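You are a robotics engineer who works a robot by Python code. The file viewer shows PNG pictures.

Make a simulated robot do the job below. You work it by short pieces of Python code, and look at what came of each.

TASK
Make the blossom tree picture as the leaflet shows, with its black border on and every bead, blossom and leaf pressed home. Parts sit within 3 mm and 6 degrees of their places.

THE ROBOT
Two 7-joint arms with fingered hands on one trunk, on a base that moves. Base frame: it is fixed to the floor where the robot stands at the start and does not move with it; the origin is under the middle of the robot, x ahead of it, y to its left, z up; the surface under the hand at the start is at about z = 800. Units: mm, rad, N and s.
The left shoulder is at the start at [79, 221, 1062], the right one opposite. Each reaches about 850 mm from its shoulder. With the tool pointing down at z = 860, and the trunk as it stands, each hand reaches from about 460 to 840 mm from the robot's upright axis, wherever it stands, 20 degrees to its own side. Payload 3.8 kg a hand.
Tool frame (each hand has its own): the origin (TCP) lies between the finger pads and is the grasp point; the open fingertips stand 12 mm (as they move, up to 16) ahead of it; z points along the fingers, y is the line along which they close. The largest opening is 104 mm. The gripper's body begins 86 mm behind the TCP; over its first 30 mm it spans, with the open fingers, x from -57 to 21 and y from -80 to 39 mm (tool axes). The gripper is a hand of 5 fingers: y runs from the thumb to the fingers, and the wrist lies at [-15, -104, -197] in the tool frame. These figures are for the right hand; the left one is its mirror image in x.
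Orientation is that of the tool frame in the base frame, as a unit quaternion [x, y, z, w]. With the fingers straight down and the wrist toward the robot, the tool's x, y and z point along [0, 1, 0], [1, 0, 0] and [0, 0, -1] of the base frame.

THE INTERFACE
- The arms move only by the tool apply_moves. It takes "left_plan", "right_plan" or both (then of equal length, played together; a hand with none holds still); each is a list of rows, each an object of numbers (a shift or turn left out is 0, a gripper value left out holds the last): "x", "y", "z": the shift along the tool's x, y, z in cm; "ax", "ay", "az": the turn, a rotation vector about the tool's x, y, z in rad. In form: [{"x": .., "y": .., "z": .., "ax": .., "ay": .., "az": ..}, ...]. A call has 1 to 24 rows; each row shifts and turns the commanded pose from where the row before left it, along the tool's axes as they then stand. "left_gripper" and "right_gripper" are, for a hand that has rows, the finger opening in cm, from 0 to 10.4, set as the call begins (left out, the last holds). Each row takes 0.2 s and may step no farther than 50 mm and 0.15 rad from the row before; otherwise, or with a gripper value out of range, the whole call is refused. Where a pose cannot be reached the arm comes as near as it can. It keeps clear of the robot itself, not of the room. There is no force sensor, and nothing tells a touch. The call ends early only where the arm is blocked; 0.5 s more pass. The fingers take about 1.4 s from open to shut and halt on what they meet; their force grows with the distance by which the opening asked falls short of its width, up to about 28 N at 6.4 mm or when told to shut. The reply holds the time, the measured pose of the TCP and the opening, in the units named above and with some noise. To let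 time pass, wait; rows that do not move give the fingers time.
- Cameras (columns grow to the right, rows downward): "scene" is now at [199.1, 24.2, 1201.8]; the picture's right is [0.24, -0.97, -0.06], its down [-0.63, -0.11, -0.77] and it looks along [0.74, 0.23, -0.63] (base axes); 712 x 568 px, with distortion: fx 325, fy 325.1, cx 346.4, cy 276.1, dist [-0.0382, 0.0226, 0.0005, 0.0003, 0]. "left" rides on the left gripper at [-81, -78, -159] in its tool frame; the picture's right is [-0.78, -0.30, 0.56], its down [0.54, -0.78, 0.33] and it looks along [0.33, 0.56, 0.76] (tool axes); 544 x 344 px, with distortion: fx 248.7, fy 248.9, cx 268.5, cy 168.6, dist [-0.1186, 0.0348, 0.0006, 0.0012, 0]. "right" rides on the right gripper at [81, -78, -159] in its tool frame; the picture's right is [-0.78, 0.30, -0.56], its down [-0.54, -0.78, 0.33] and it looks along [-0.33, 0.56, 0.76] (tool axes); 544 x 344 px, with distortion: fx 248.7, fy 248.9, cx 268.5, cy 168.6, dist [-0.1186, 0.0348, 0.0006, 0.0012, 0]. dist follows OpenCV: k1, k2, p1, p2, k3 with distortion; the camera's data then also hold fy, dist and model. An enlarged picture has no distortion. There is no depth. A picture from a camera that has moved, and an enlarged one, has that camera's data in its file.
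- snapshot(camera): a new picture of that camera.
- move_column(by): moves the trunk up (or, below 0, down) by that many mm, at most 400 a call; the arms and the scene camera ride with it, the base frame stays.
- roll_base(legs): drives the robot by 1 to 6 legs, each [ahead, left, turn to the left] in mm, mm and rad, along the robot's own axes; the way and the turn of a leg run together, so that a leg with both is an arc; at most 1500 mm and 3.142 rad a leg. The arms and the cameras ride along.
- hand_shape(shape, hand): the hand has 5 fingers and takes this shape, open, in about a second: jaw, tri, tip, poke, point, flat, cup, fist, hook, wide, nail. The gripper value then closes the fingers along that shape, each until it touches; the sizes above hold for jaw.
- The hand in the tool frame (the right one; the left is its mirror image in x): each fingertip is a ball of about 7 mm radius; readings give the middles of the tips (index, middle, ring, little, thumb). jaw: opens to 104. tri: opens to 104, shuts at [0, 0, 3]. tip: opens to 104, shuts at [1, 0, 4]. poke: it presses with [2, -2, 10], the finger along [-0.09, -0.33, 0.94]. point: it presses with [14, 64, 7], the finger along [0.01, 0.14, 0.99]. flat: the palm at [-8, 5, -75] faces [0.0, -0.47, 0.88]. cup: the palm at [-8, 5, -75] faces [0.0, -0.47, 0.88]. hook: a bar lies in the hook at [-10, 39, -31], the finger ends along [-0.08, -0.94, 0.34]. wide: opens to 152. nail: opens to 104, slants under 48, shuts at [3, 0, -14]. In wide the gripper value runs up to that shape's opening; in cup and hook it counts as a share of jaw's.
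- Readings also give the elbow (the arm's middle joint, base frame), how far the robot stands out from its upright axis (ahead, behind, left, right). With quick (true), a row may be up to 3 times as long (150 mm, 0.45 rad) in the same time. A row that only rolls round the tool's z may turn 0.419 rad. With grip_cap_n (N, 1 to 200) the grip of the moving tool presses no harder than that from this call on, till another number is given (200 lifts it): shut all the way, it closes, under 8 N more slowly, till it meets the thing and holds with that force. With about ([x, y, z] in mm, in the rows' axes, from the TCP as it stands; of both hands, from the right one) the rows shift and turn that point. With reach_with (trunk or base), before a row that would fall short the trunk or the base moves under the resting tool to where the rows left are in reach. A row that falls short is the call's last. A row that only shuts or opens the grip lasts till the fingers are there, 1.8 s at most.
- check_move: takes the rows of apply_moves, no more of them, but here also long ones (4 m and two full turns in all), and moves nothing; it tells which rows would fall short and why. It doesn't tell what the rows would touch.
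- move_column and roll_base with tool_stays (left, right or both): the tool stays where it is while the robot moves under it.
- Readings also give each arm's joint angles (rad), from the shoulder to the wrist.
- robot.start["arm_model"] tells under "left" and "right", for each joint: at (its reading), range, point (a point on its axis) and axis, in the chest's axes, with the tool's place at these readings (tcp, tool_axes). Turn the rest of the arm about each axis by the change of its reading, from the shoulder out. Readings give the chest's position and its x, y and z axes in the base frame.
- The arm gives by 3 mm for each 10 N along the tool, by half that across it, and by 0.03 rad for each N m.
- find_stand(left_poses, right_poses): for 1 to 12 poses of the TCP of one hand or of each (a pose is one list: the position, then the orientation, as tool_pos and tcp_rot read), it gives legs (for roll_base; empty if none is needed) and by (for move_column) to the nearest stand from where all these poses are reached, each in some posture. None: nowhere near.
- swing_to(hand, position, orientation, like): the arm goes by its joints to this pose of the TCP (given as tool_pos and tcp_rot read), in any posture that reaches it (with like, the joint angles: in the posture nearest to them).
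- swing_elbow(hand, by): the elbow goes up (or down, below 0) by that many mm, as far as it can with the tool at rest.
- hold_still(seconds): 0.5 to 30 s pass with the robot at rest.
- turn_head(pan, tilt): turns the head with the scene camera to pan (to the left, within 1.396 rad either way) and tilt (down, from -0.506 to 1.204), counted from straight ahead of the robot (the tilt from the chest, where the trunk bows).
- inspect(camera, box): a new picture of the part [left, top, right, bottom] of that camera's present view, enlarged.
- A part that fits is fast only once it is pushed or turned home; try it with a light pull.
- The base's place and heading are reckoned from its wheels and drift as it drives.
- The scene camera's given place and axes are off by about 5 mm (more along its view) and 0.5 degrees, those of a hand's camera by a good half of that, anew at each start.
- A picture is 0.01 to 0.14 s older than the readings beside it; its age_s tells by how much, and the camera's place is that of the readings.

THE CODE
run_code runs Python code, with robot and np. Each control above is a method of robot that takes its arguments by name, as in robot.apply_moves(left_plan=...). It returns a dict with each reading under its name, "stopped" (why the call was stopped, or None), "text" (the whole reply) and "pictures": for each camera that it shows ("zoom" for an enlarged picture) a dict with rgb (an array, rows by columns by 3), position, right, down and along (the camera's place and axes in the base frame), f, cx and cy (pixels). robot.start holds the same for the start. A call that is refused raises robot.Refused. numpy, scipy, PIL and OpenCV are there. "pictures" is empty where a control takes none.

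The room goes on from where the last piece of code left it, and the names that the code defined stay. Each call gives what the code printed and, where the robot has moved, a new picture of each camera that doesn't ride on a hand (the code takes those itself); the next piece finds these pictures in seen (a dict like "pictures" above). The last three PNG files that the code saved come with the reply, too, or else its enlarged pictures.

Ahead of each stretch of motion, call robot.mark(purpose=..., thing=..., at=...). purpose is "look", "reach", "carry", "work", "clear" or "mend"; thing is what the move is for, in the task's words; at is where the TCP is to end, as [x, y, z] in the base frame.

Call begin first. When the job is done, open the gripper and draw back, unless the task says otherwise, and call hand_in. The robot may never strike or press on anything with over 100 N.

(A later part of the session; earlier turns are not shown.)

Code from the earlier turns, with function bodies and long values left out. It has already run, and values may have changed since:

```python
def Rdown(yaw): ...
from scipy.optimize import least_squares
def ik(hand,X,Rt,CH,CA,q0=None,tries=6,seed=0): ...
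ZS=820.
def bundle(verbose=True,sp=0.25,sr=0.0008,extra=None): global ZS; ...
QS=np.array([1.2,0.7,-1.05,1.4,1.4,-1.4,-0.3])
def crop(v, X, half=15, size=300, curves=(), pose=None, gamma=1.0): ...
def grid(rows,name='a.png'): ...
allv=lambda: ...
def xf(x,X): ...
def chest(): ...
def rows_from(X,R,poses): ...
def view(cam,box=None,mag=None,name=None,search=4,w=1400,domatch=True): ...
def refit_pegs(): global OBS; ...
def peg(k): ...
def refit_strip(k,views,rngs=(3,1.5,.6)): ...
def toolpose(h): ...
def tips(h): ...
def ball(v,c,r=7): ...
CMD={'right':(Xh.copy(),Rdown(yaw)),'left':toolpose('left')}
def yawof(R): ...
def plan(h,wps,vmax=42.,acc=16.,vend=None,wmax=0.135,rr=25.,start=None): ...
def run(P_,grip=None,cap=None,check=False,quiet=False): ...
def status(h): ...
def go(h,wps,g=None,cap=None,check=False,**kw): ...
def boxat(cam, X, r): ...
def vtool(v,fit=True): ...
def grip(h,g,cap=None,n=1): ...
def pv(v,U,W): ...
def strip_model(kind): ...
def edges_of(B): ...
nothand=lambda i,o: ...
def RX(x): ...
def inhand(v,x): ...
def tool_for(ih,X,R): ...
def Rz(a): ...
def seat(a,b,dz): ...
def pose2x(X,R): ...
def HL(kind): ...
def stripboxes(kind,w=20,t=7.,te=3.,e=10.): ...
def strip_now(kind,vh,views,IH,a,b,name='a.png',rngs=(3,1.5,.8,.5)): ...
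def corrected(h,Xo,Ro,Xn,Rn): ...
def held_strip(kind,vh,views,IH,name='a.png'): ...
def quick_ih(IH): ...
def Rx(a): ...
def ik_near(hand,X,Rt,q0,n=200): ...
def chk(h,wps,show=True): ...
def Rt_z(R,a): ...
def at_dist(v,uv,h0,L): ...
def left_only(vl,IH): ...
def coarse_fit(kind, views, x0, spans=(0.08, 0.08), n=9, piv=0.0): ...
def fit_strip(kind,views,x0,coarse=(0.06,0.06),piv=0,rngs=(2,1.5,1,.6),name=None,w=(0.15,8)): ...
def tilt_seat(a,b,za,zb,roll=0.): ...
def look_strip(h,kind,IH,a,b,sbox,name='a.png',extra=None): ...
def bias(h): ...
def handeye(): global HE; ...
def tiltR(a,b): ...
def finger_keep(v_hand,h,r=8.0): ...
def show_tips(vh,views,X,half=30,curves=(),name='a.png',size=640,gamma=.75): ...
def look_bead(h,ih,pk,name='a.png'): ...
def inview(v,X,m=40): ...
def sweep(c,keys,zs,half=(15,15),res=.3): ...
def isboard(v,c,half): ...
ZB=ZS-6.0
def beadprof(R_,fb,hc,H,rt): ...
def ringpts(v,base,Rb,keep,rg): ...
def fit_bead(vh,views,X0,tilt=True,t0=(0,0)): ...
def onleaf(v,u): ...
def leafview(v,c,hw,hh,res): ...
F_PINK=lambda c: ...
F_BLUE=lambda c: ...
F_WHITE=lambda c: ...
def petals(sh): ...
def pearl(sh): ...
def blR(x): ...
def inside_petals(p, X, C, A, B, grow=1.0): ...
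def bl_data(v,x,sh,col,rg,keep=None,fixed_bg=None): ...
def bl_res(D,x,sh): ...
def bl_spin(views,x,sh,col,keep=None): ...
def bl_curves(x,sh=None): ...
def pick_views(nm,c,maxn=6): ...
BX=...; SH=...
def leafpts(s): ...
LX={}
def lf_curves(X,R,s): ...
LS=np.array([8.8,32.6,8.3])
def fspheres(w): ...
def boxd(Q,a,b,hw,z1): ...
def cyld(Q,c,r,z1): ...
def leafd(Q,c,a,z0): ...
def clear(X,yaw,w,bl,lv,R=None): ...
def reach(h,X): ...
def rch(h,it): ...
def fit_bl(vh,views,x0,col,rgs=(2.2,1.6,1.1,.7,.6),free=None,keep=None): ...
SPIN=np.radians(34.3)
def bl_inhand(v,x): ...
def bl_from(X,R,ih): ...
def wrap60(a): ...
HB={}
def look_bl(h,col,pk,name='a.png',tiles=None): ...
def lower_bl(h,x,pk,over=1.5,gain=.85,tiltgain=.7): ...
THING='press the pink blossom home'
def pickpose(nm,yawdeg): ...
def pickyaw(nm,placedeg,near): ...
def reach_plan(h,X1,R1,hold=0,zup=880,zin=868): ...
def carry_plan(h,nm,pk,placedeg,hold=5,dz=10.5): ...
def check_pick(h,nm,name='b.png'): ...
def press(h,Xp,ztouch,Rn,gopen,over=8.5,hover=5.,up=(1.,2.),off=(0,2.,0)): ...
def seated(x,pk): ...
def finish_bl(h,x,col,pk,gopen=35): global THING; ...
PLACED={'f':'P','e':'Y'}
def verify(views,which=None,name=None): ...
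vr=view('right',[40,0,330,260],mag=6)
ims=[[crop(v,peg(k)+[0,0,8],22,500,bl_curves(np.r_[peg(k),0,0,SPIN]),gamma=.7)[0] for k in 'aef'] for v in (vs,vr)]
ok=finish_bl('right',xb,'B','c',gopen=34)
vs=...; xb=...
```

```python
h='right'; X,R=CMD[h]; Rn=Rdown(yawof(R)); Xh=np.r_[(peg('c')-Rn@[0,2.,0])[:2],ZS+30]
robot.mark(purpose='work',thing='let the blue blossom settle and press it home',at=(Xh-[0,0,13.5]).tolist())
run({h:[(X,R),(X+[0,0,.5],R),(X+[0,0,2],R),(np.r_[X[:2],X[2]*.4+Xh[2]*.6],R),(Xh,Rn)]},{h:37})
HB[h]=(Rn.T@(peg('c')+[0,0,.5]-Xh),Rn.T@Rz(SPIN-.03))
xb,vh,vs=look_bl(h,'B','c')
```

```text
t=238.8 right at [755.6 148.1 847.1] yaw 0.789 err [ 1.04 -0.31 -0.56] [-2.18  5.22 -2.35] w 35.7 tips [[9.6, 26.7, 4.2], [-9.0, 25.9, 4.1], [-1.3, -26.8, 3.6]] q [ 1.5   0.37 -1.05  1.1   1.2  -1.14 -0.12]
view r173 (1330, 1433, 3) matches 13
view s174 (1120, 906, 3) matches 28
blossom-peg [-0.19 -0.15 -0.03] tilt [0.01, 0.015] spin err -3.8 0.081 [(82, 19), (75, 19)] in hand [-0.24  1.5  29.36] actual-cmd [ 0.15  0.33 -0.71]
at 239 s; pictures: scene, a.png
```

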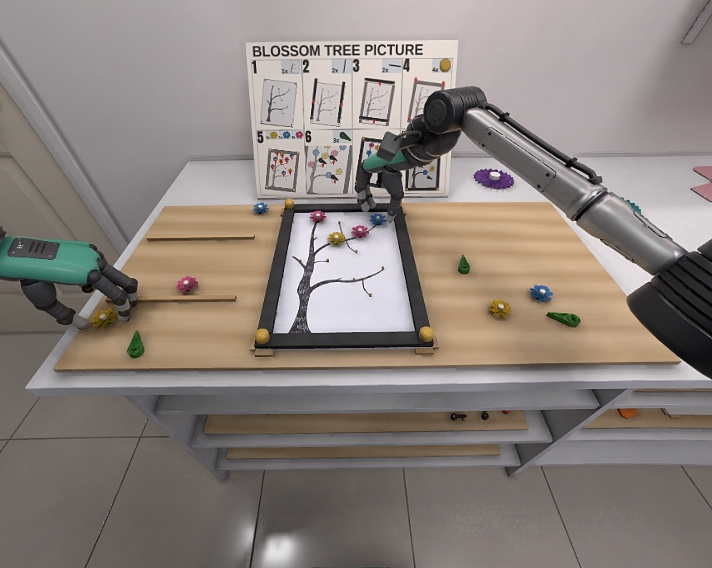

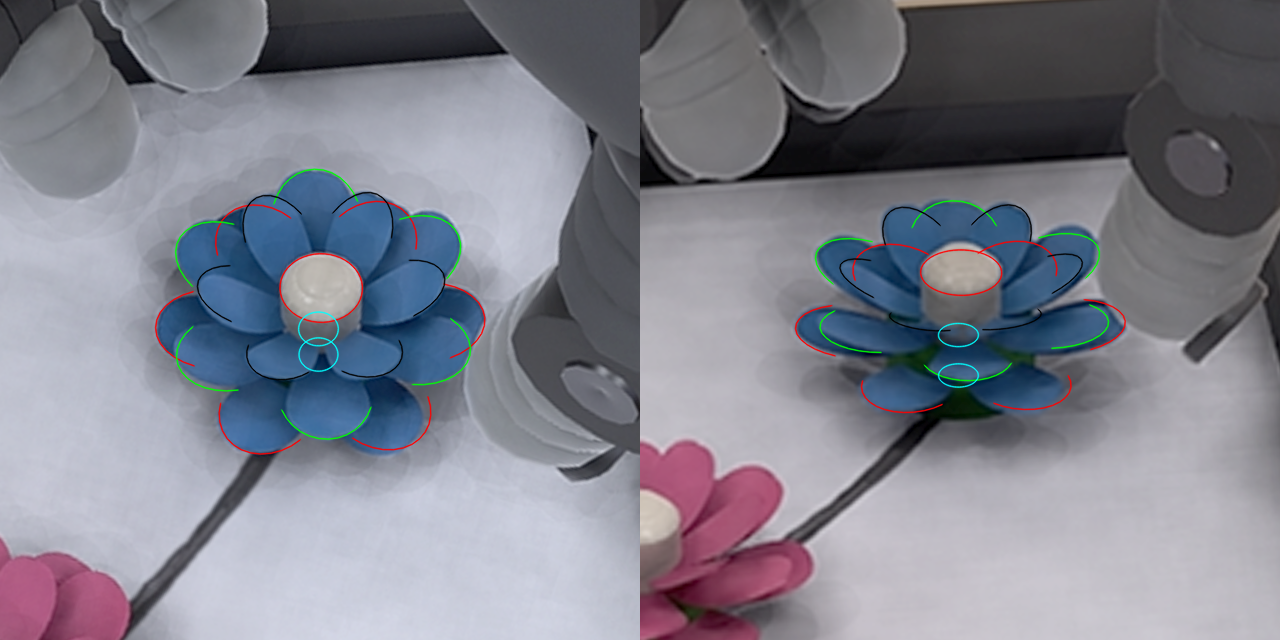

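```python
h='right'; Xh,Rn=CMD[h]
run({h:[(Xh,Rn)]*4+[(Xh-[0,0,z],Rn) for z in np.r_[np.linspace(0,13.5,5)[1:],13.5]]},{h:0})
X,_=toolpose(h); print('   pressed at',X-peg('c'),'force about %.0f N'%((X[2]-CMD[h][0][2])/.3))
PLACED['c']='B'
py=pickyaw('B1',50,65); print(py)
pr=reach_plan('right',*pickpose('B1',py)); pl=carry_plan('left','Y3','b',-55); print(len(pl),len(pr))
robot.mark(purpose='carry',thing='yellow blossom to its peg, while the right hand reaches for a blue one',at=pl[-1][0].tolist())
run({'left':pl,'right':pr},{'left':27,'right':39},check=True)
xb,vh,vs=look_bl('left','Y','b'); check_pick('right','B1'); verify([vs],'cf')
```

```text
t=242.1 right at [755.  150.9 843.1] yaw 0.793 err [0.44 2.49 8.94] [ 6.64 -4.89  1.35] w 0.4 tips [[8.9, 1.0, 2.5], [-9.6, -0.1, 2.7], [-1.0, 0.4, 0.4]] q [ 1.49  0.37 -1.04  1.1   1.19 -1.12 -0.13]
   pressed at [-0.99  1.11 25.49] force about 30 N
64.88126749707224
20 12
t=246.4 left at [749.9 221.6 839. ] yaw -0.965 err [-0.56 -0.78 -1.41] [ 3.82  1.2  -5.33] w 26.7 tips [[-8.6, 20.8, 4.0], [9.1, 20.6, 4.0], [0.1, -20.8, 3.0]] q [ 1.56  0.18 -1.04  0.82  1.37 -1.17 -0.55]
t=246.4 right at [587.7 -99.  824.7] yaw 1.127 err [-0.52  0.06  0.06] [-3.9   0.87 -5.  ] w 38.9 tips [[9.3, 25.7, 4.6], [-8.7, 26.7, 4.1], [0.4, -27.2, 3.7]] q [ 1.04  1.29 -0.79  1.78  1.8  -1.14 -0.74]
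view l175 (1325, 1428, 3) matches 3
view s176 (1120, 906, 3) matches 29
blossom-peg [2.56 0.02 8.58] tilt [0.054, -0.0] spin err 2.2 0.113 [(71, 18), (64, 19)] in hand [ 1.14  0.66 13.29] actual-cmd [ 0.42  0.09 -0.93]
view r177 (997, 1069, 3) matches 2
B1 seen-known [ 0.5  -0.21] in hand [-0.88 -0.35 12.3 ]
  placed c [ 0.01 -0.05  0.07] tilt [0.006, 0.008] spin err -4.4 0.077
  placed f [0.01 0.   0.16] tilt [0.011, -0.007] spin err 0.6 0.098
at 246 s; pictures: scene, a.png, b.png
```

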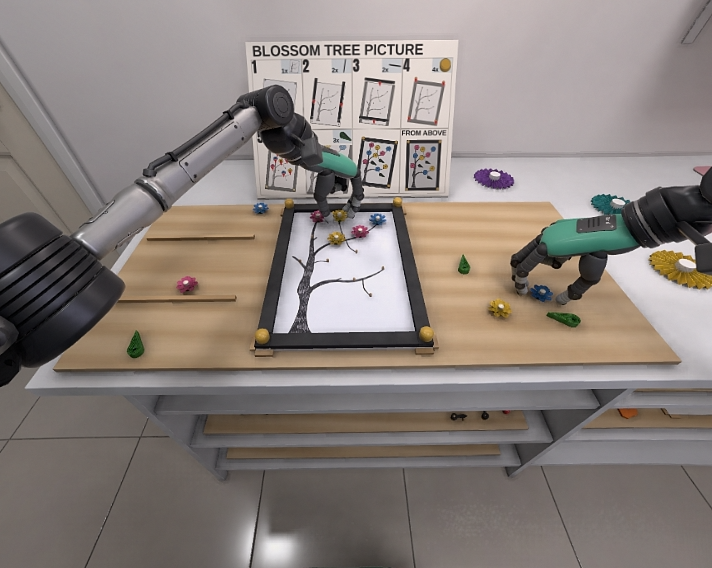

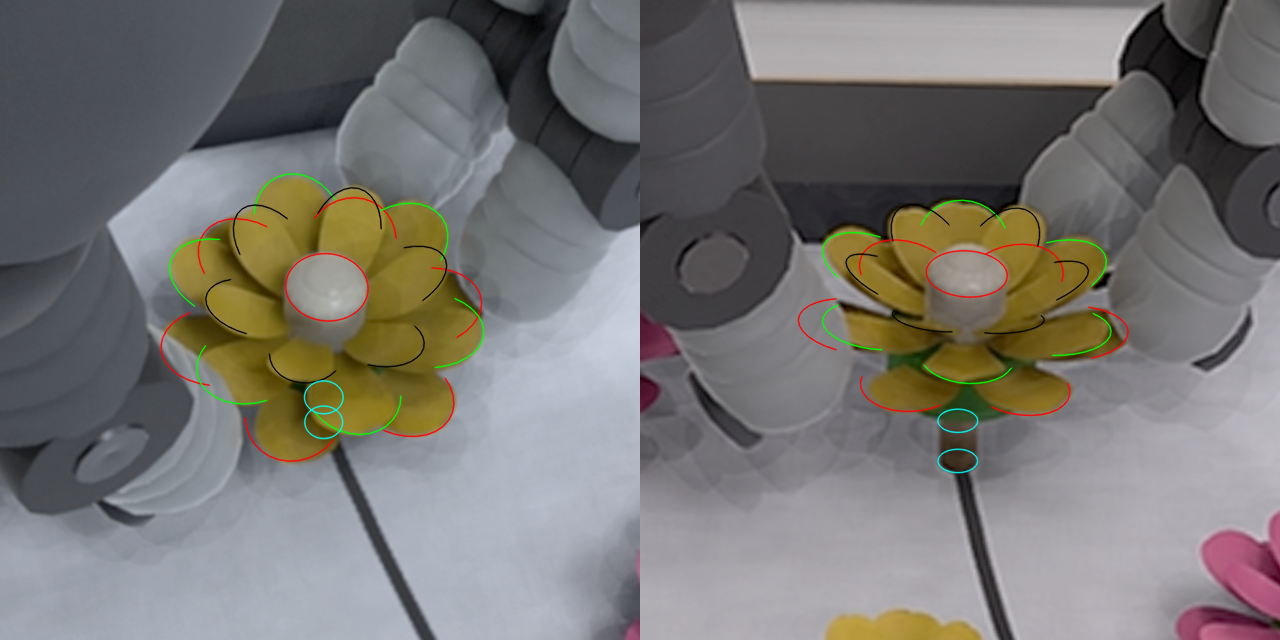

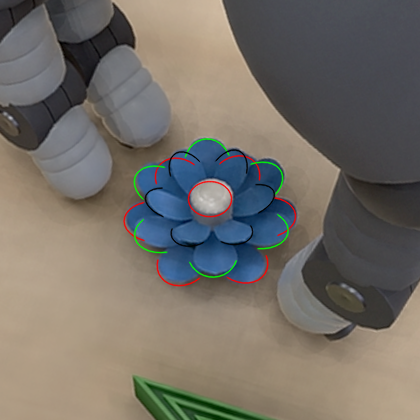

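```python
def lower_bl(h,x,pk,over=1.0,gain=1.0,tiltgain=.7):
    dsp=-wrap60(x[5]-SPIN); dsp=dsp if abs(dsp)>.02 else 0.
    tl_=x[3:5]*tiltgain*(np.linalg.norm(x[3:5])>.035); dR=Rz(dsp)@tiltR(*(-tl_))
    tgt=x[:3].copy(); tgt[:2]+=gain*(peg(pk)-x[:3])[:2]
    X1,R1=corrected(h,x[:3],np.eye(3),tgt,dR); dz=x[2]-ZS; z0=max(0,dz-7.6)
    zs=[z0]+list(np.linspace(z0,dz+over,5)[1:])+[dz+over]
    if np.linalg.norm((tgt-x[:3])[:2])>1.0 or tl_.any() or abs(dsp)>.06: zs=[z0*.4]+zs
    robot.mark(purpose='carry',thing=THING,at=(X1-[0,0,dz+over]).tolist())
    run({h:[(X1-[0,0,z],R1) for z in zs]})
def carry_plan(h,nm,pk,placedeg,hold=5,dz=10.):
    X,R=CMD[h]; HB[h]=(np.array([0 if h=='left' else -.4,.7,13.3]),R.T@Rz(BX[nm][5])); Rn=Rdown(np.radians(placedeg)); t=peg(pk)+[0,0,dz]-Rn@HB[h][0]
    return [(X,R)]*hold+plan(h,[(np.r_[X[:2],868],R),(np.r_[t[:2],868],Rn),(t,Rn)],acc=14,vend=5,rr=18)
def seated(x,pk): 
    d=x[:3]-peg(pk); t=np.linalg.norm(x[3:5]); return np.linalg.norm(d[:2])<1.4 and d[2]<1.3+6*t and t<.2
ok=finish_bl('left',xb,'Y','b',gopen=35)
if ok:
    PLACED['b']='Y'
    py=pickyaw('B3',-42,-35); print(py)
    pl=reach_plan('left',*pickpose('B3',py),zin=874); pr=carry_plan('right','B1','j',50); print(len(pl),len(pr))
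    robot.mark(purpose='carry',thing='blue blossom to its peg, while the left hand reaches for the last blue one',at=pr[-1][0].tolist())
    run({'left':pl,'right':pr},{'left':39,'right':26.5},check=True)
    xb,vh,vs=look_bl('right','B','j'); check_pick('left','B3'); verify([vs],'abe')
```

```text
t=248.2 left at [745.9 222.2 831.1] yaw -0.998 err [-2.02 -0.76  0.27] [-1.02 -4.77  0.35] w 27.4 tips [[-7.8, 19.7, 4.2], [9.1, 20.6, 4.0], [0.7, -20.0, 2.7]] q [ 1.52  0.2  -1.01  0.83  1.41 -1.15 -0.61]
view l178 (1325, 1428, 3) matches 3
view s179 (1120, 906, 3) matches 29
blossom-peg [-0.67  0.63  0.86] tilt [0.061, -0.073] spin err 2.6 0.121 [(67, 18), (55, 17)] in hand [ 2.69  0.14 11.27] actual-cmd [-1.39 -0.6  -1.05]
t=252.8 left at [749.8 221.8 842.9] yaw -1.001 err [ 1.29 -2.49  8.79] [-9.82 -9.14 -2.56] w 0.1 tips [[-8.3, 0.2, 3.3], [9.2, -0.4, 1.7], [-0.4, 0.7, 0.2]] q [ 1.55  0.18 -1.01  0.8   1.39 -1.18 -0.61]
   pressed at [ 0.21 -0.81 25.29] force about 29 N
-38.1211072844471
9 17
t=256.7 left at [790.9 386.8 823.9] yaw -0.669 err [-0.39  1.09 -0.74] [-0.87  1.8  -3.21] w 39.9 tips [[-8.2, 27.3, 4.8], [9.8, 28.1, 3.7], [-0.1, -28.6, 3.3]] q [ 1.56  0.32 -0.96  0.61  1.36 -1.12 -0.62]
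t=256.7 right at [599.8 188.8 841.1] yaw 0.868 err [0.17 1.79 0.19] [ 3.93  4.95 -4.19] w 26.6 tips [[8.8, 19.0, 4.2], [-9.0, 20.2, 3.8], [0.0, -21.6, 2.6]] q [ 1.33  0.6  -1.07  1.83  1.05 -1.24  0.28]
view r180 (1330, 1433, 3) matches 23
view s181 (1120, 906, 3) matches 30
blossom-peg [-0.9   0.43 11.71] tilt [0.001, -0.01] spin err 1.2 0.096 [(64, 19), (60, 18)] in hand [-1.08  0.23 13.27] actual-cmd [-1.05  1.14  1.68]
view l182 (994, 1065, 3) matches 5
B3 seen-known [0.15 0.55] in hand [-0.32 -0.28 11.68]
  placed a [ 0.01 -0.26  0.88] tilt [-0.01, -0.047] spin err 2.3 0.09
  placed b [0.   0.   0.58] tilt [0.005, -0.017] spin err -2.5 0.004
  placed e [ 0.   -0.03 -0.23] tilt [0.038, -0.009] spin err 0.8 0.051
at 257 s; pictures: scene, c.png, a.png, b.png
```

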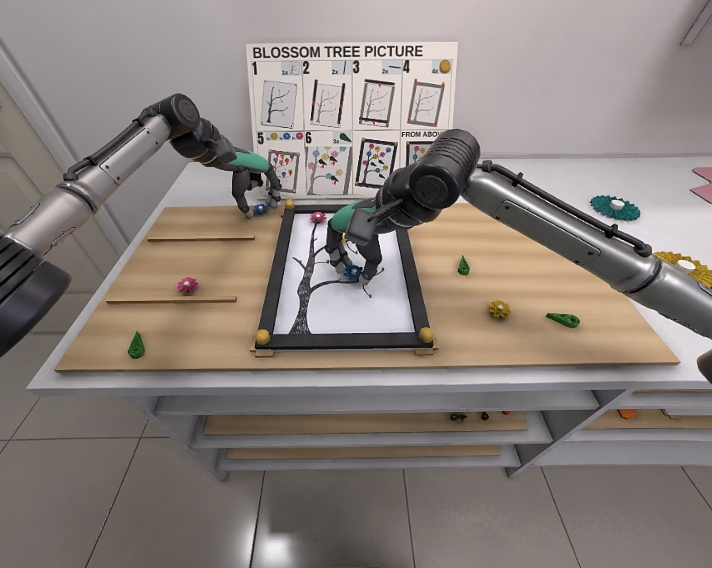

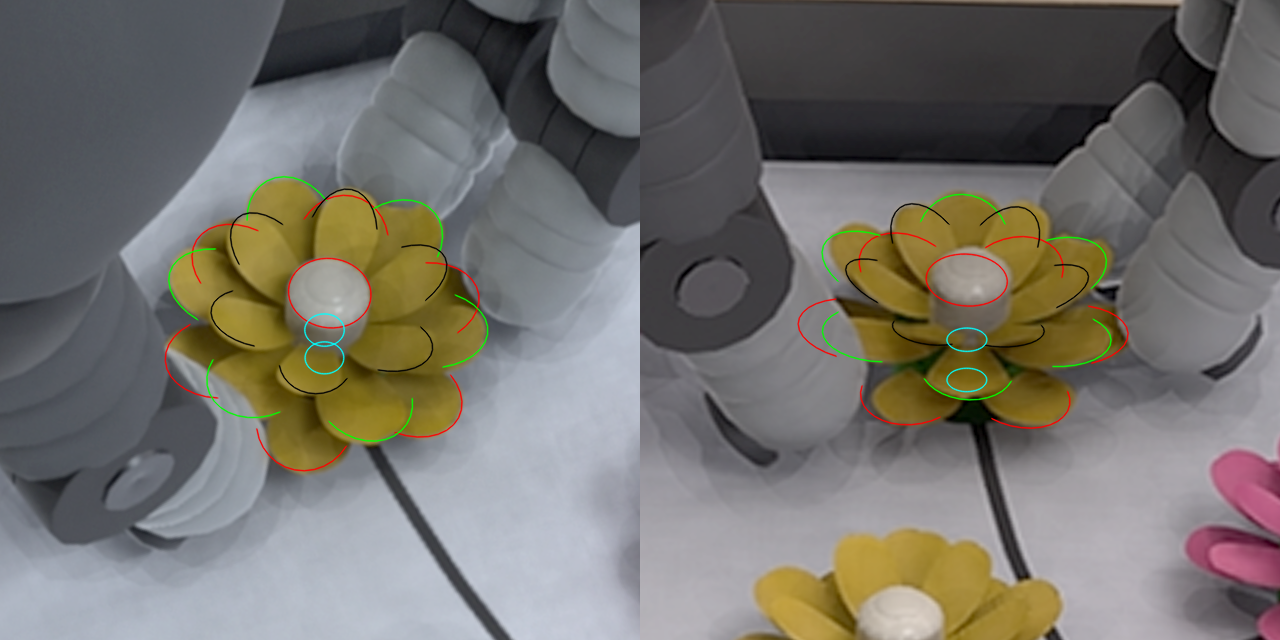

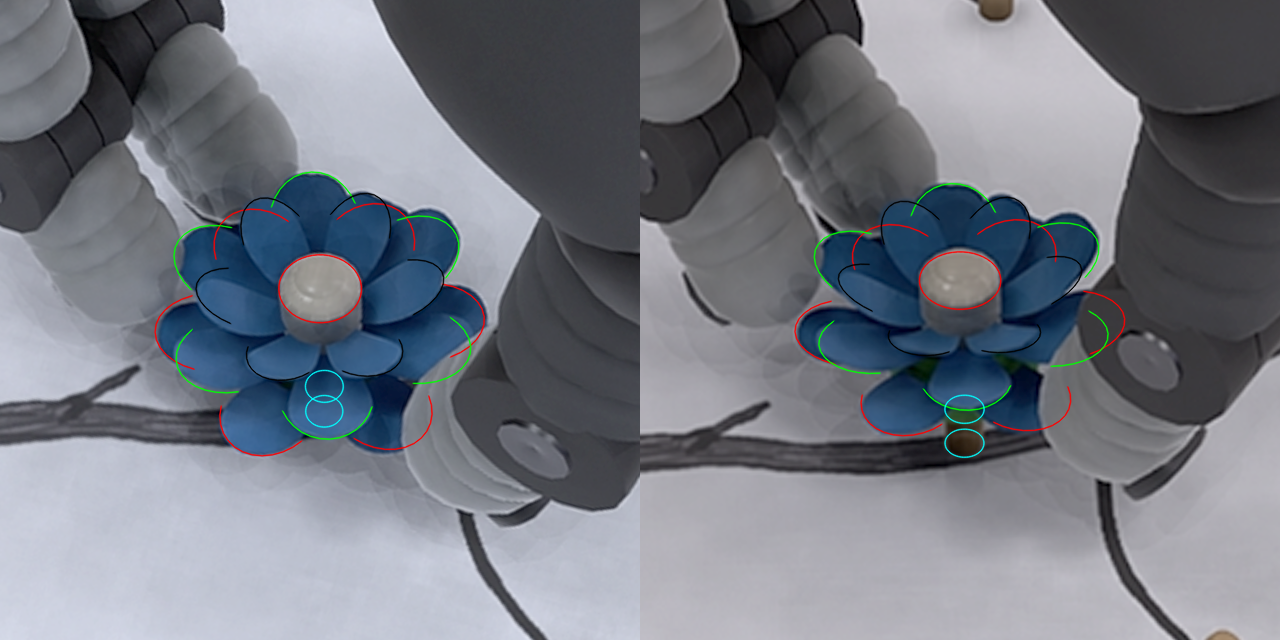

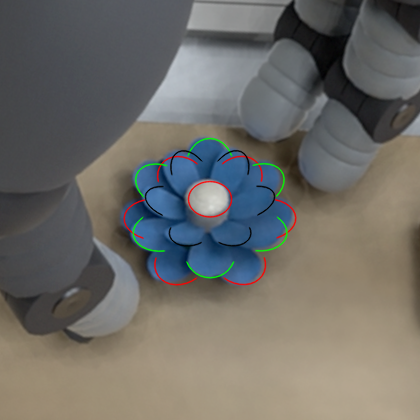

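```python
ok=finish_bl('right',xb,'B','j',gopen=36)
if ok:
    PLACED['j']='B'
    py=pickyaw('Y1',37,30); print(py)
    pr=reach_plan('right',*pickpose('Y1',py)); pl=carry_plan('left','B3','d',-42,hold=6); print(len(pl),len(pr))
    robot.mark(purpose='carry',thing='blue blossom to its peg, while the right hand reaches for the last yellow one',at=pl[-1][0].tolist())
    run({'left':pl,'right':pr},{'left':26.5,'right':39},check=True)
    xb,vh,vs=look_bl('left','B','d'); check_pick('right','Y1'); verify([vs,vh],'jbe')
```

```text
t=258.2 right at [601.4 188.4 829.3] yaw 0.851 err [0.89 1.82 1.1 ] [ 3.28  3.04 -0.75] w 25.5 tips [[8.8, 19.0, 4.2], [-9.0, 20.2, 3.8], [0.0, -21.6, 2.6]] q [ 1.3   0.59 -1.08  1.82  1.02 -1.22  0.3 ]
view r183 (1330, 1433, 3) matches 22
view s184 (1120, 906, 3) matches 29
blossom-peg [ 0.78  0.38 -0.47] tilt [0.022, -0.003] spin err -0.5 0.085 [(66, 19), (63, 18)] in hand [-0.38 -0.17 12.08] actual-cmd [0.49 1.37 1.03]
t=262.8 right at [600.3 187.4 842.8] yaw 0.849 err [1.25 1.66 8.68] [11.93 -2.35 -2.62] w 0.1 tips [[8.0, 0.8, 3.9], [-10.2, 3.0, 2.5], [-1.6, 1.2, 1.1]] q [ 1.32  0.59 -1.06  1.83  1.03 -1.23  0.3 ]
   pressed at [-0.06  0.16 25.18] force about 29 N
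29.687353221782455
15 10
t=266.2 left at [702.8 270.  839.5] yaw -0.735 err [-0.73  1.18 -1.42] [ 4.67  4.27 -1.72] w 24.5 tips [[-9.0, 20.5, 4.5], [8.3, 20.6, 4.4], [-0.8, -21.2, 3.1]] q [ 1.45  0.5  -1.07  1.34  1.23 -1.15 -0.09]
t=266.2 right at [555.1 -26.8 825.4] yaw 0.516 err [-0.03  1.4   0.76] [ 0.28  4.46 -1.77] w 37.1 tips [[8.6, 25.6, 4.1], [-10.3, 26.4, 3.6], [0.4, -27.7, 3.2]] q [ 1.06  1.35 -0.9   2.22  1.15 -1.01  0.44]
view l185 (1325, 1428, 3) matches 18
view s186 (1120, 906, 3) matches 30
blossom-peg [1.24 0.39 8.52] tilt [0.003, -0.019] spin err -3.5 0.109 [(59, 18), (56, 18)] in hand [ 0.07  1.15 12.58] actual-cmd [ 0.89  0.58 -2.18]
view r187 (997, 1069, 3) matches 3
Y1 seen-known [ 0.12 -0.23] in hand [-0.81  0.04 13.03]
  placed j [0.01 0.15 0.  ] tilt [0.013, 0.003] spin err 0.7 0.09
  placed b [ 0.03  0.03 -0.03] tilt [0.007, 0.004] spin err 1.0 0.088
  placed e [ 0.04 -0.12  0.01] tilt [-0.006, -0.005] spin err -6.0 0.109
at 266 s; pictures: scene, c.png, a.png, b.png
```

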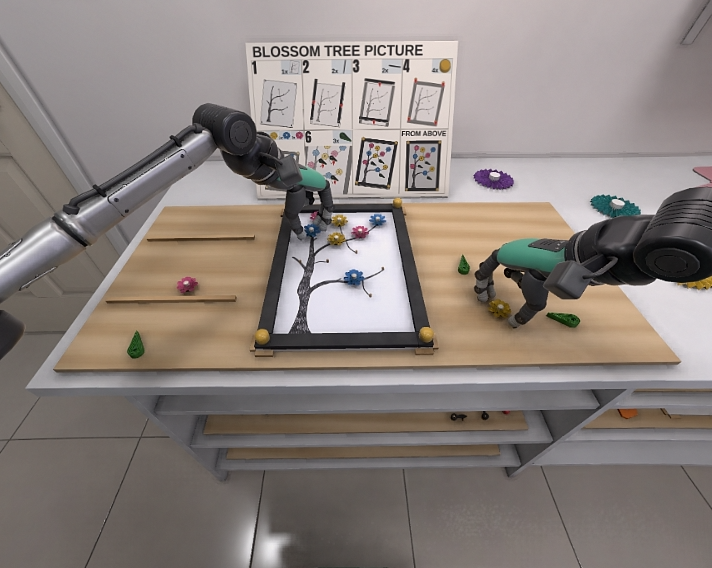

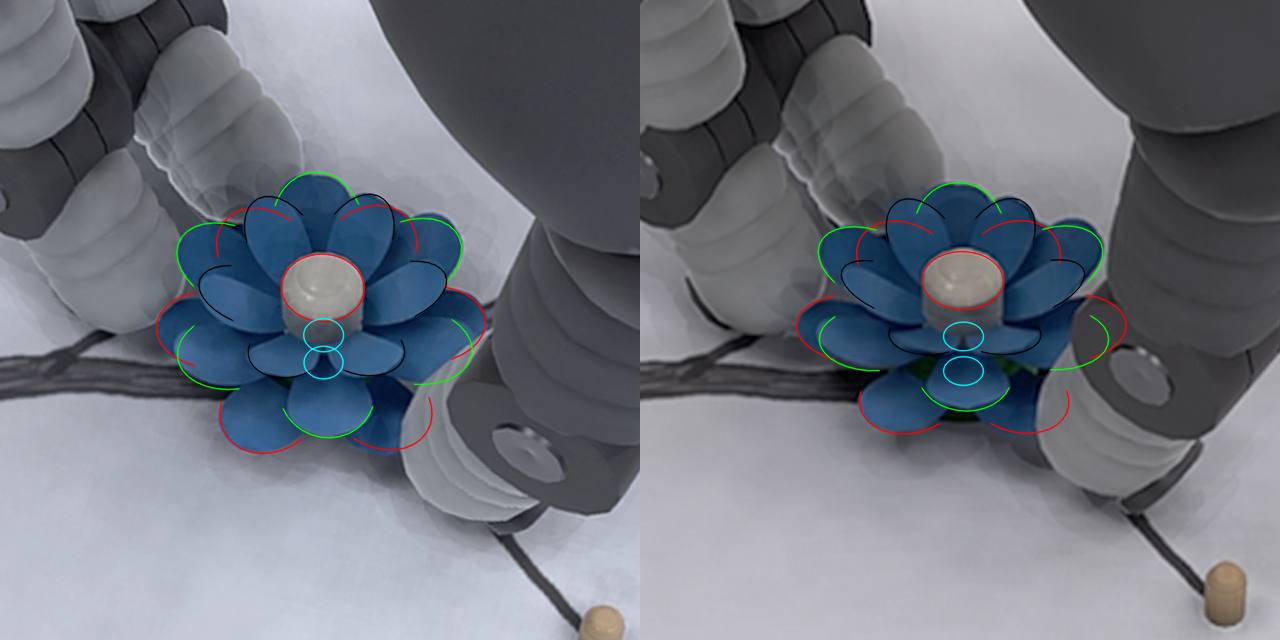

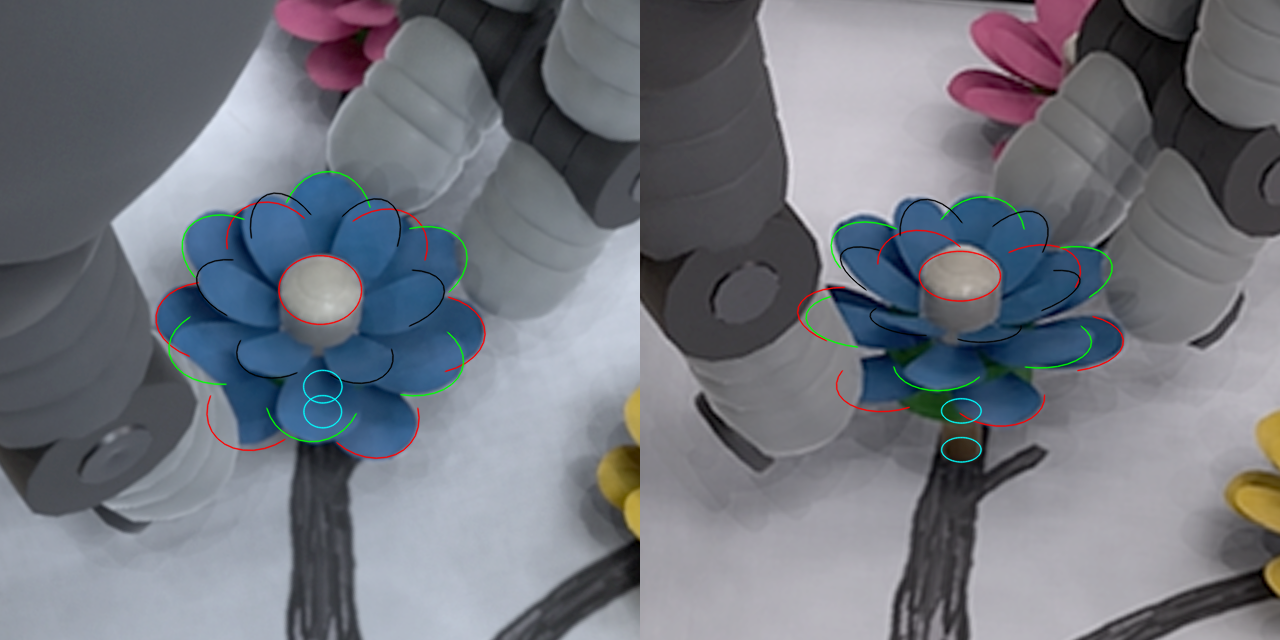

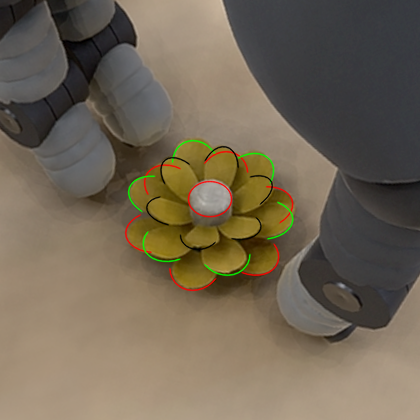

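```python
ok=finish_bl('left',xb,'B','d',gopen=34)
if ok:
    PLACED['d']='B'
    py=pickyaw('P1',-20,-64); print(py)
    pl=reach_plan('left',*pickpose('P1',py)); pr=carry_plan('right','Y1','k',37); print(len(pl),len(pr))
    robot.mark(purpose='carry',thing='yellow blossom to its peg, while the left hand reaches for the last pink one',at=pr[-1][0].tolist())
    run({'left':pl,'right':pr},{'left':37,'right':26.5},check=True)
    xb,vh,vs=look_bl('right','Y','k'); check_pick('left','P1'); verify([vs,vh],'dj')
```

```text
t=268.1 left at [701.1 267.4 830.7] yaw -0.677 err [-1.19 -0.91 -0.7 ] [-0.87  1.8  -5.94] w 24.5 tips [[-9.0, 20.5, 4.5], [8.3, 20.6, 4.4], [-0.8, -21.2, 3.1]] q [ 1.44  0.52 -1.11  1.37  1.2  -1.11  0.  ]
view l188 (1325, 1428, 3) matches 15
view s189 (1120, 906, 3) matches 30
blossom-peg [ 0.5  -0.3  -0.07] tilt [0.001, -0.04] spin err -0.5 0.085 [(59, 18), (58, 18)] in hand [ 0.76  1.53 12.89] actual-cmd [ 0.59  0.06 -0.94]
t=273.1 left at [701.7 268.3 842.3] yaw -0.678 err [-0.78 -1.27  8.16] [ -5.53 -11.55  -5.94] w 0.1 tips [[-8.0, 0.2, 3.5], [10.7, 3.2, 2.9], [0.8, 3.4, 0.0]] q [ 1.45  0.52 -1.09  1.38  1.2  -1.12 -0.  ]
   pressed at [-2.35 -0.02 24.66] force about 27 N
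-64.38533683138954
10 14
t=276.4 left at [574.6 447.6 823.3] yaw -1.121 err [-0.25 -2.5  -1.34] [-0.44  1.95  2.64] w 37.7 tips [[-9.3, 25.2, 3.2], [8.6, 25.6, 4.3], [-0.3, -26.6, 3.5]] q [ 1.16  1.1  -0.86  1.68  1.74 -1.23 -0.78]
t=276.4 right at [628.5 141.8 840.1] yaw 0.646 err [ 0.33  0.71 -0.84] [-0.9   2.68  0.41] w 24.6 tips [[8.3, 20.2, 4.1], [-9.7, 20.4, 4.3], [0.3, -22.1, 3.3]] q [ 1.3   0.67 -1.03  1.83  0.96 -1.26  0.43]
view r190 (1330, 1433, 3) matches 25
view s191 (1120, 906, 3) matches 31
blossom-peg [ 1.33 -0.47  8.74] tilt [-0.043, -0.028] spin err 1.8 0.086 [(72, 18), (58, 19)] in hand [-1.47  0.95 14.21] actual-cmd [ 0.52  0.26 -0.35]
view l192 (994, 1065, 3) matches 21
P1 seen-known [ 0.98 -0.62] in hand [ 0.85 -1.16 11.83]
  placed d [0.07 0.01 0.17] tilt [-0.008, -0.01] spin err -2.2 0.122
  placed j [ 0.16  0.08 -0.16] tilt [-0.001, 0.012] spin err 0.0 0.097
at 276 s; pictures: scene, c.png, a.png, b.png
```

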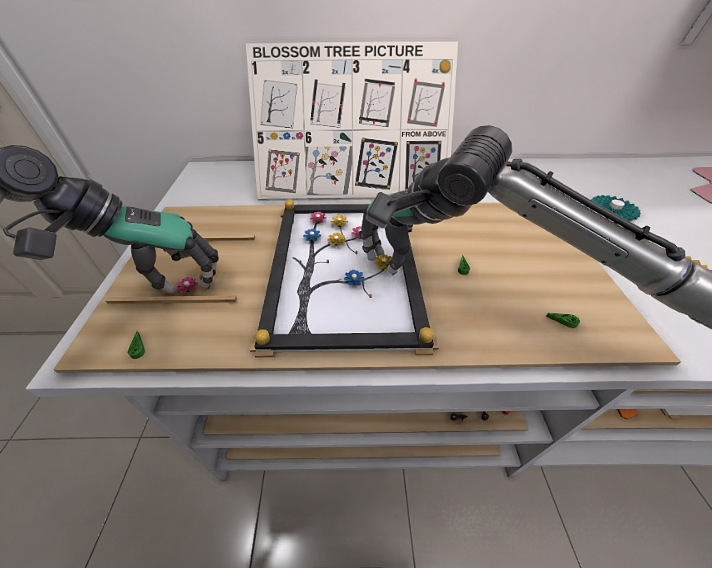

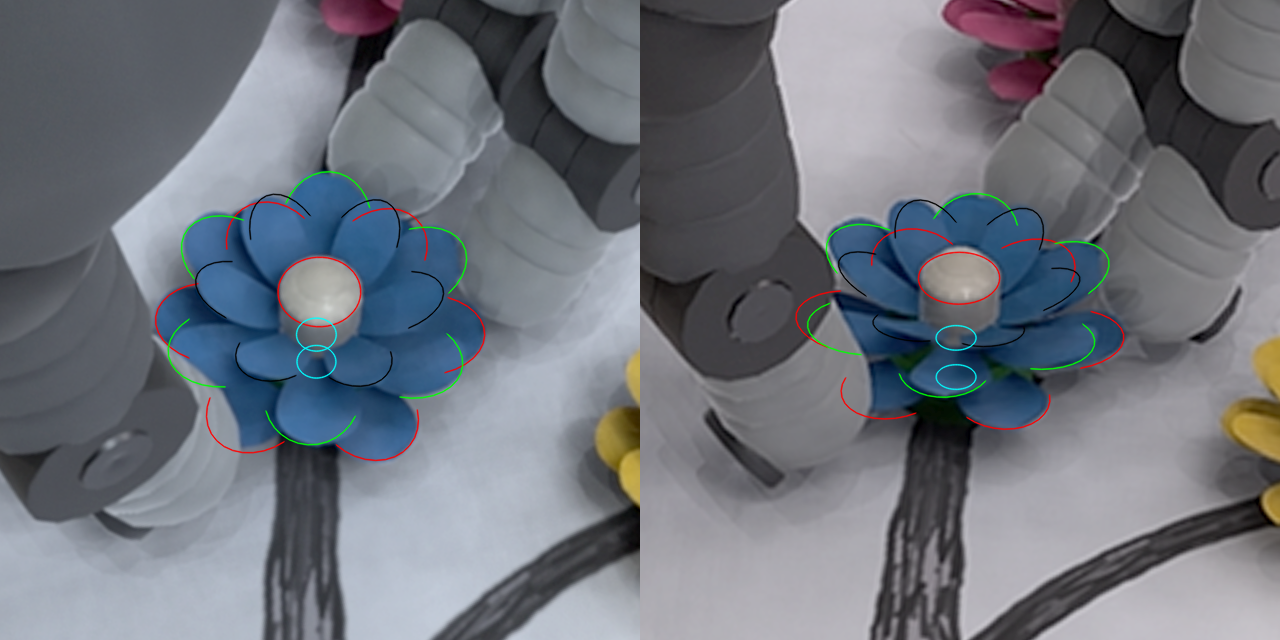

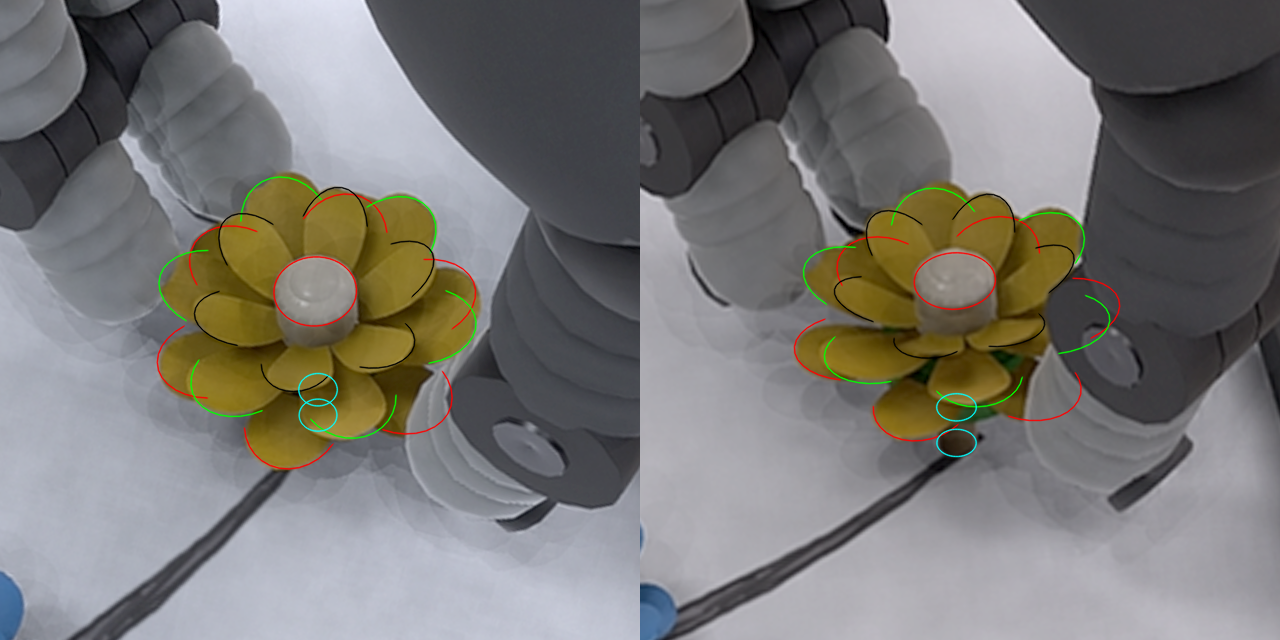

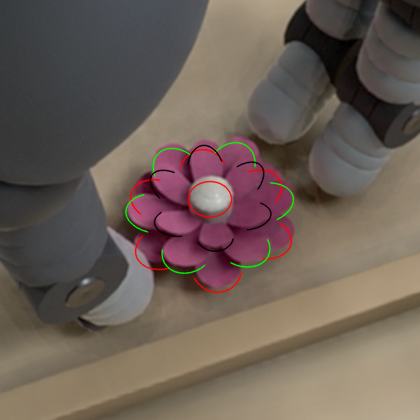

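```python
TH=np.radians(-110.4); DL=np.radians(74.3); IHL=np.array([5.5,-.8,11.3])
def leafgrasp(c,th,z0): 
    R=Rdown(th+DL); return np.r_[c[:2],z0]-R@IHL,R
def arc(X0,y0,X1,y1,n=4):
    return [(X0+(X1-X0)*t,Rdown(y0+(y1-y0)*t)) for t in np.linspace(0,1,n+1)[1:]]
up=np.array([0,0,45.]); X,R=CMD['right']
for nm,pk in (('L1','i'),('L2','l'),('L3','h')):
    Xg,Rg=leafgrasp(LX[nm],LX[nm][2],ZB); Xp,Rp=leafgrasp(peg(pk),TH,ZS); yg=LX[nm][2]+DL
    print(nm,pk,Xg,np.degrees(yg).round(1),Xp,'clear pick %.1f place %.1f'%(clear(Xg,yg,25,[],[]),clear(Xp,TH+DL,22,[peg(k) for k in 'abcdefgjk'],[(peg(k),TH,ZS) for k in 'hil' if k!=pk])))
    chk('right',[(X+up,R)]+arc(X+up,yawof(R),Xg+up,yg)+[(Xg,Rg),(Xg+up,Rg)]+arc(Xg+up,yg,Xp+up,TH+DL)+[(Xp,Rp)])
    CH,CA=chest(); print('   ik',ik('right',Xg,Rg,CH,CA,q0=QS,tries=1),ik('right',Xp,Rp,CH,CA,q0=QS,tries=1))
```

```text
L1 i [644.62   5.63 823.04] 69.7 [665.34 181.39 828.98] clear pick 42.4 place 4.6
OK
   ik (np.float64(0.7847478196482696), array([ 1.26,  0.91, -0.93,  1.57,  1.62, -1.22, -0.66])) (np.float64(0.3710581118382883), array([ 1.86,  0.22, -1.73,  1.4 ,  1.02, -1.64,  1.9 ]))
L2 l [ 543.27 -122.54  823.04] 146.2 [566.69 155.91 828.98] clear pick 167.5 place 13.7
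OK
   ik (np.float64(0.17520157935011427), array([ 1.69,  1.06, -1.51,  1.43,  2.08, -1.83, -2.05])) (np.float64(0.32331040383235776), array([ 2.01,  0.36, -1.86,  1.86,  1.16, -1.68,  2.2 ]))
L3 h [460.65 474.51 823.04] 98.4 [639.68 228.7  828.98] clear pick 68.3 place 6.8
OK
   ik (np.float64(0.19153128021433827), array([ 1.57, -0.21, -1.41,  1.17,  1.47, -1.05, -0.35])) (np.float64(0.348351665112681), array([ 1.89,  0.08, -1.76,  1.35,  1.09, -1.66,  1.98]))
at 276 s; pictures: scene
```

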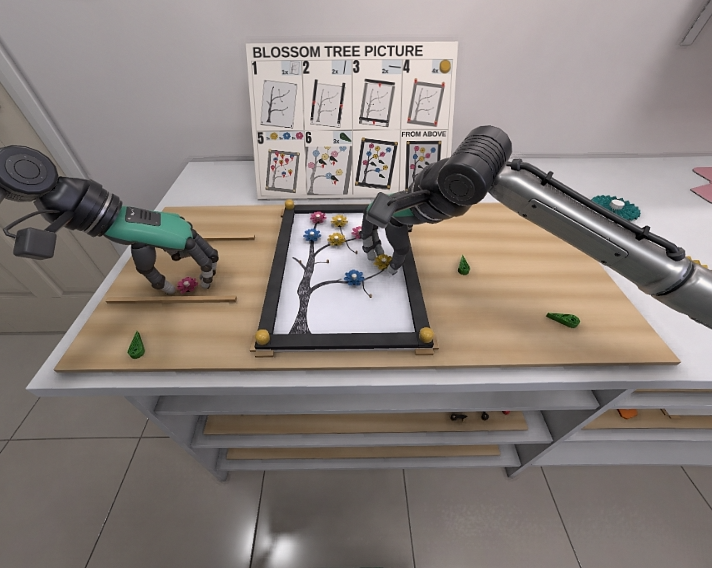

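```python
ok=finish_bl('right',xb,'Y','k',gopen=35)
if ok:
    PLACED['k']='Y'
    Xg,Rg=leafgrasp(LX['L1'],LX['L1'][2],ZB)
    pr=reach_plan('right',Xg+[0,0,.3],Rg); pl=carry_plan('left','P1','g',-20); print(len(pl),len(pr))
    robot.mark(purpose='carry',thing='last pink blossom to its peg, while the right hand reaches for a leaf',at=pl[-1][0].tolist())
    run({'left':pl,'right':pr},{'left':26.5,'right':26},check=True)
    xb,vh,vs=look_bl('left','P','g'); verify([vs],'k')
    vr=view('right',[64,0,384,300],mag=4); bundle(False); Xt,Rt=vtool(vr); print('leaf in hand',Rt.T@(np.r_[LX['L1'][:2],ZB]-Xt))
    show_tips(vr,[vr],np.r_[LX['L1'][:2],ZB+4]+[8,0,0],half=34,curves=lf_curves(np.r_[LX['L1'][:2],ZB],Rz(LX['L1'][2]),LS),name='b.png')
```

```text
t=277.9 right at [626.7 141.4 833.4] yaw 0.610 err [-0.42  0.23  2.12] [-1.22 -0.51 -3.88] w 24.6 tips [[8.3, 20.2, 4.1], [-9.7, 20.4, 4.3], [0.3, -22.1, 3.3]] q [ 1.29  0.68 -1.04  1.83  0.96 -1.23  0.47]
view r193 (1330, 1433, 3) matches 23
view s194 (1120, 906, 3) matches 32
blossom-peg [ 0.3  -0.46  1.01] tilt [-0.045, -0.045] spin err -0.9 0.086 [(71, 19), (63, 19)] in hand [-1.63  0.78 13.62] actual-cmd [ 0.81 -0.05  1.04]
t=282.4 right at [626.  142.1 842.6] yaw 0.615 err [-1.31  2.11  8.45] [ 8.88 -4.6   0.63] w 0.3 tips [[9.0, 1.2, 3.3], [-8.5, 2.3, 2.2], [0.2, 1.2, 0.6]] q [ 1.31  0.67 -1.04  1.84  0.95 -1.26  0.48]
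   pressed at [-2.94  0.96 24.95] force about 28 N
16 9
t=286.1 left at [637.4 279.2 839.7] yaw -0.350 err [ 0.34 -0.49 -1.25] [ 3.77  5.08 -0.77] w 25.5 tips [[-8.9, 17.8, 5.4], [9.6, 19.1, 5.0], [0.1, -22.1, 3.1]] q [ 1.38  0.69 -1.1   1.8   0.93 -1.26  0.58]
t=286.1 right at [644.1   6.  822.8] yaw 1.209 err [-0.52  0.37 -0.54] [ 0.7   3.94 -7.44] w 24.2 tips [[8.2, 20.2, 3.7], [-9.3, 20.6, 3.2], [0.0, -21.0, 2.6]] q [ 1.22  0.89 -0.87  1.58  1.58 -1.25 -0.64]
view l195 (1325, 1428, 3) matches 19
view s196 (1121, 919, 3) matches 32
blossom-peg [-1.05  2.42 10.61] tilt [0.03, 0.046] spin err -0.1 0.09 [(68, 19), (47, 18)] in hand [ 1.67 -1.05 11.81] actual-cmd [ 0.1   0.21 -0.88]
  placed k [ 0.02  0.02 -0.19] tilt [0.008, -0.0] spin err -0.4 0.076
view r197 (1330, 1433, 3) matches 11
leaf in hand [ 4.54 -1.87 12.1 ]
at 286 s; pictures: scene, c.png, a.png, b.png
```

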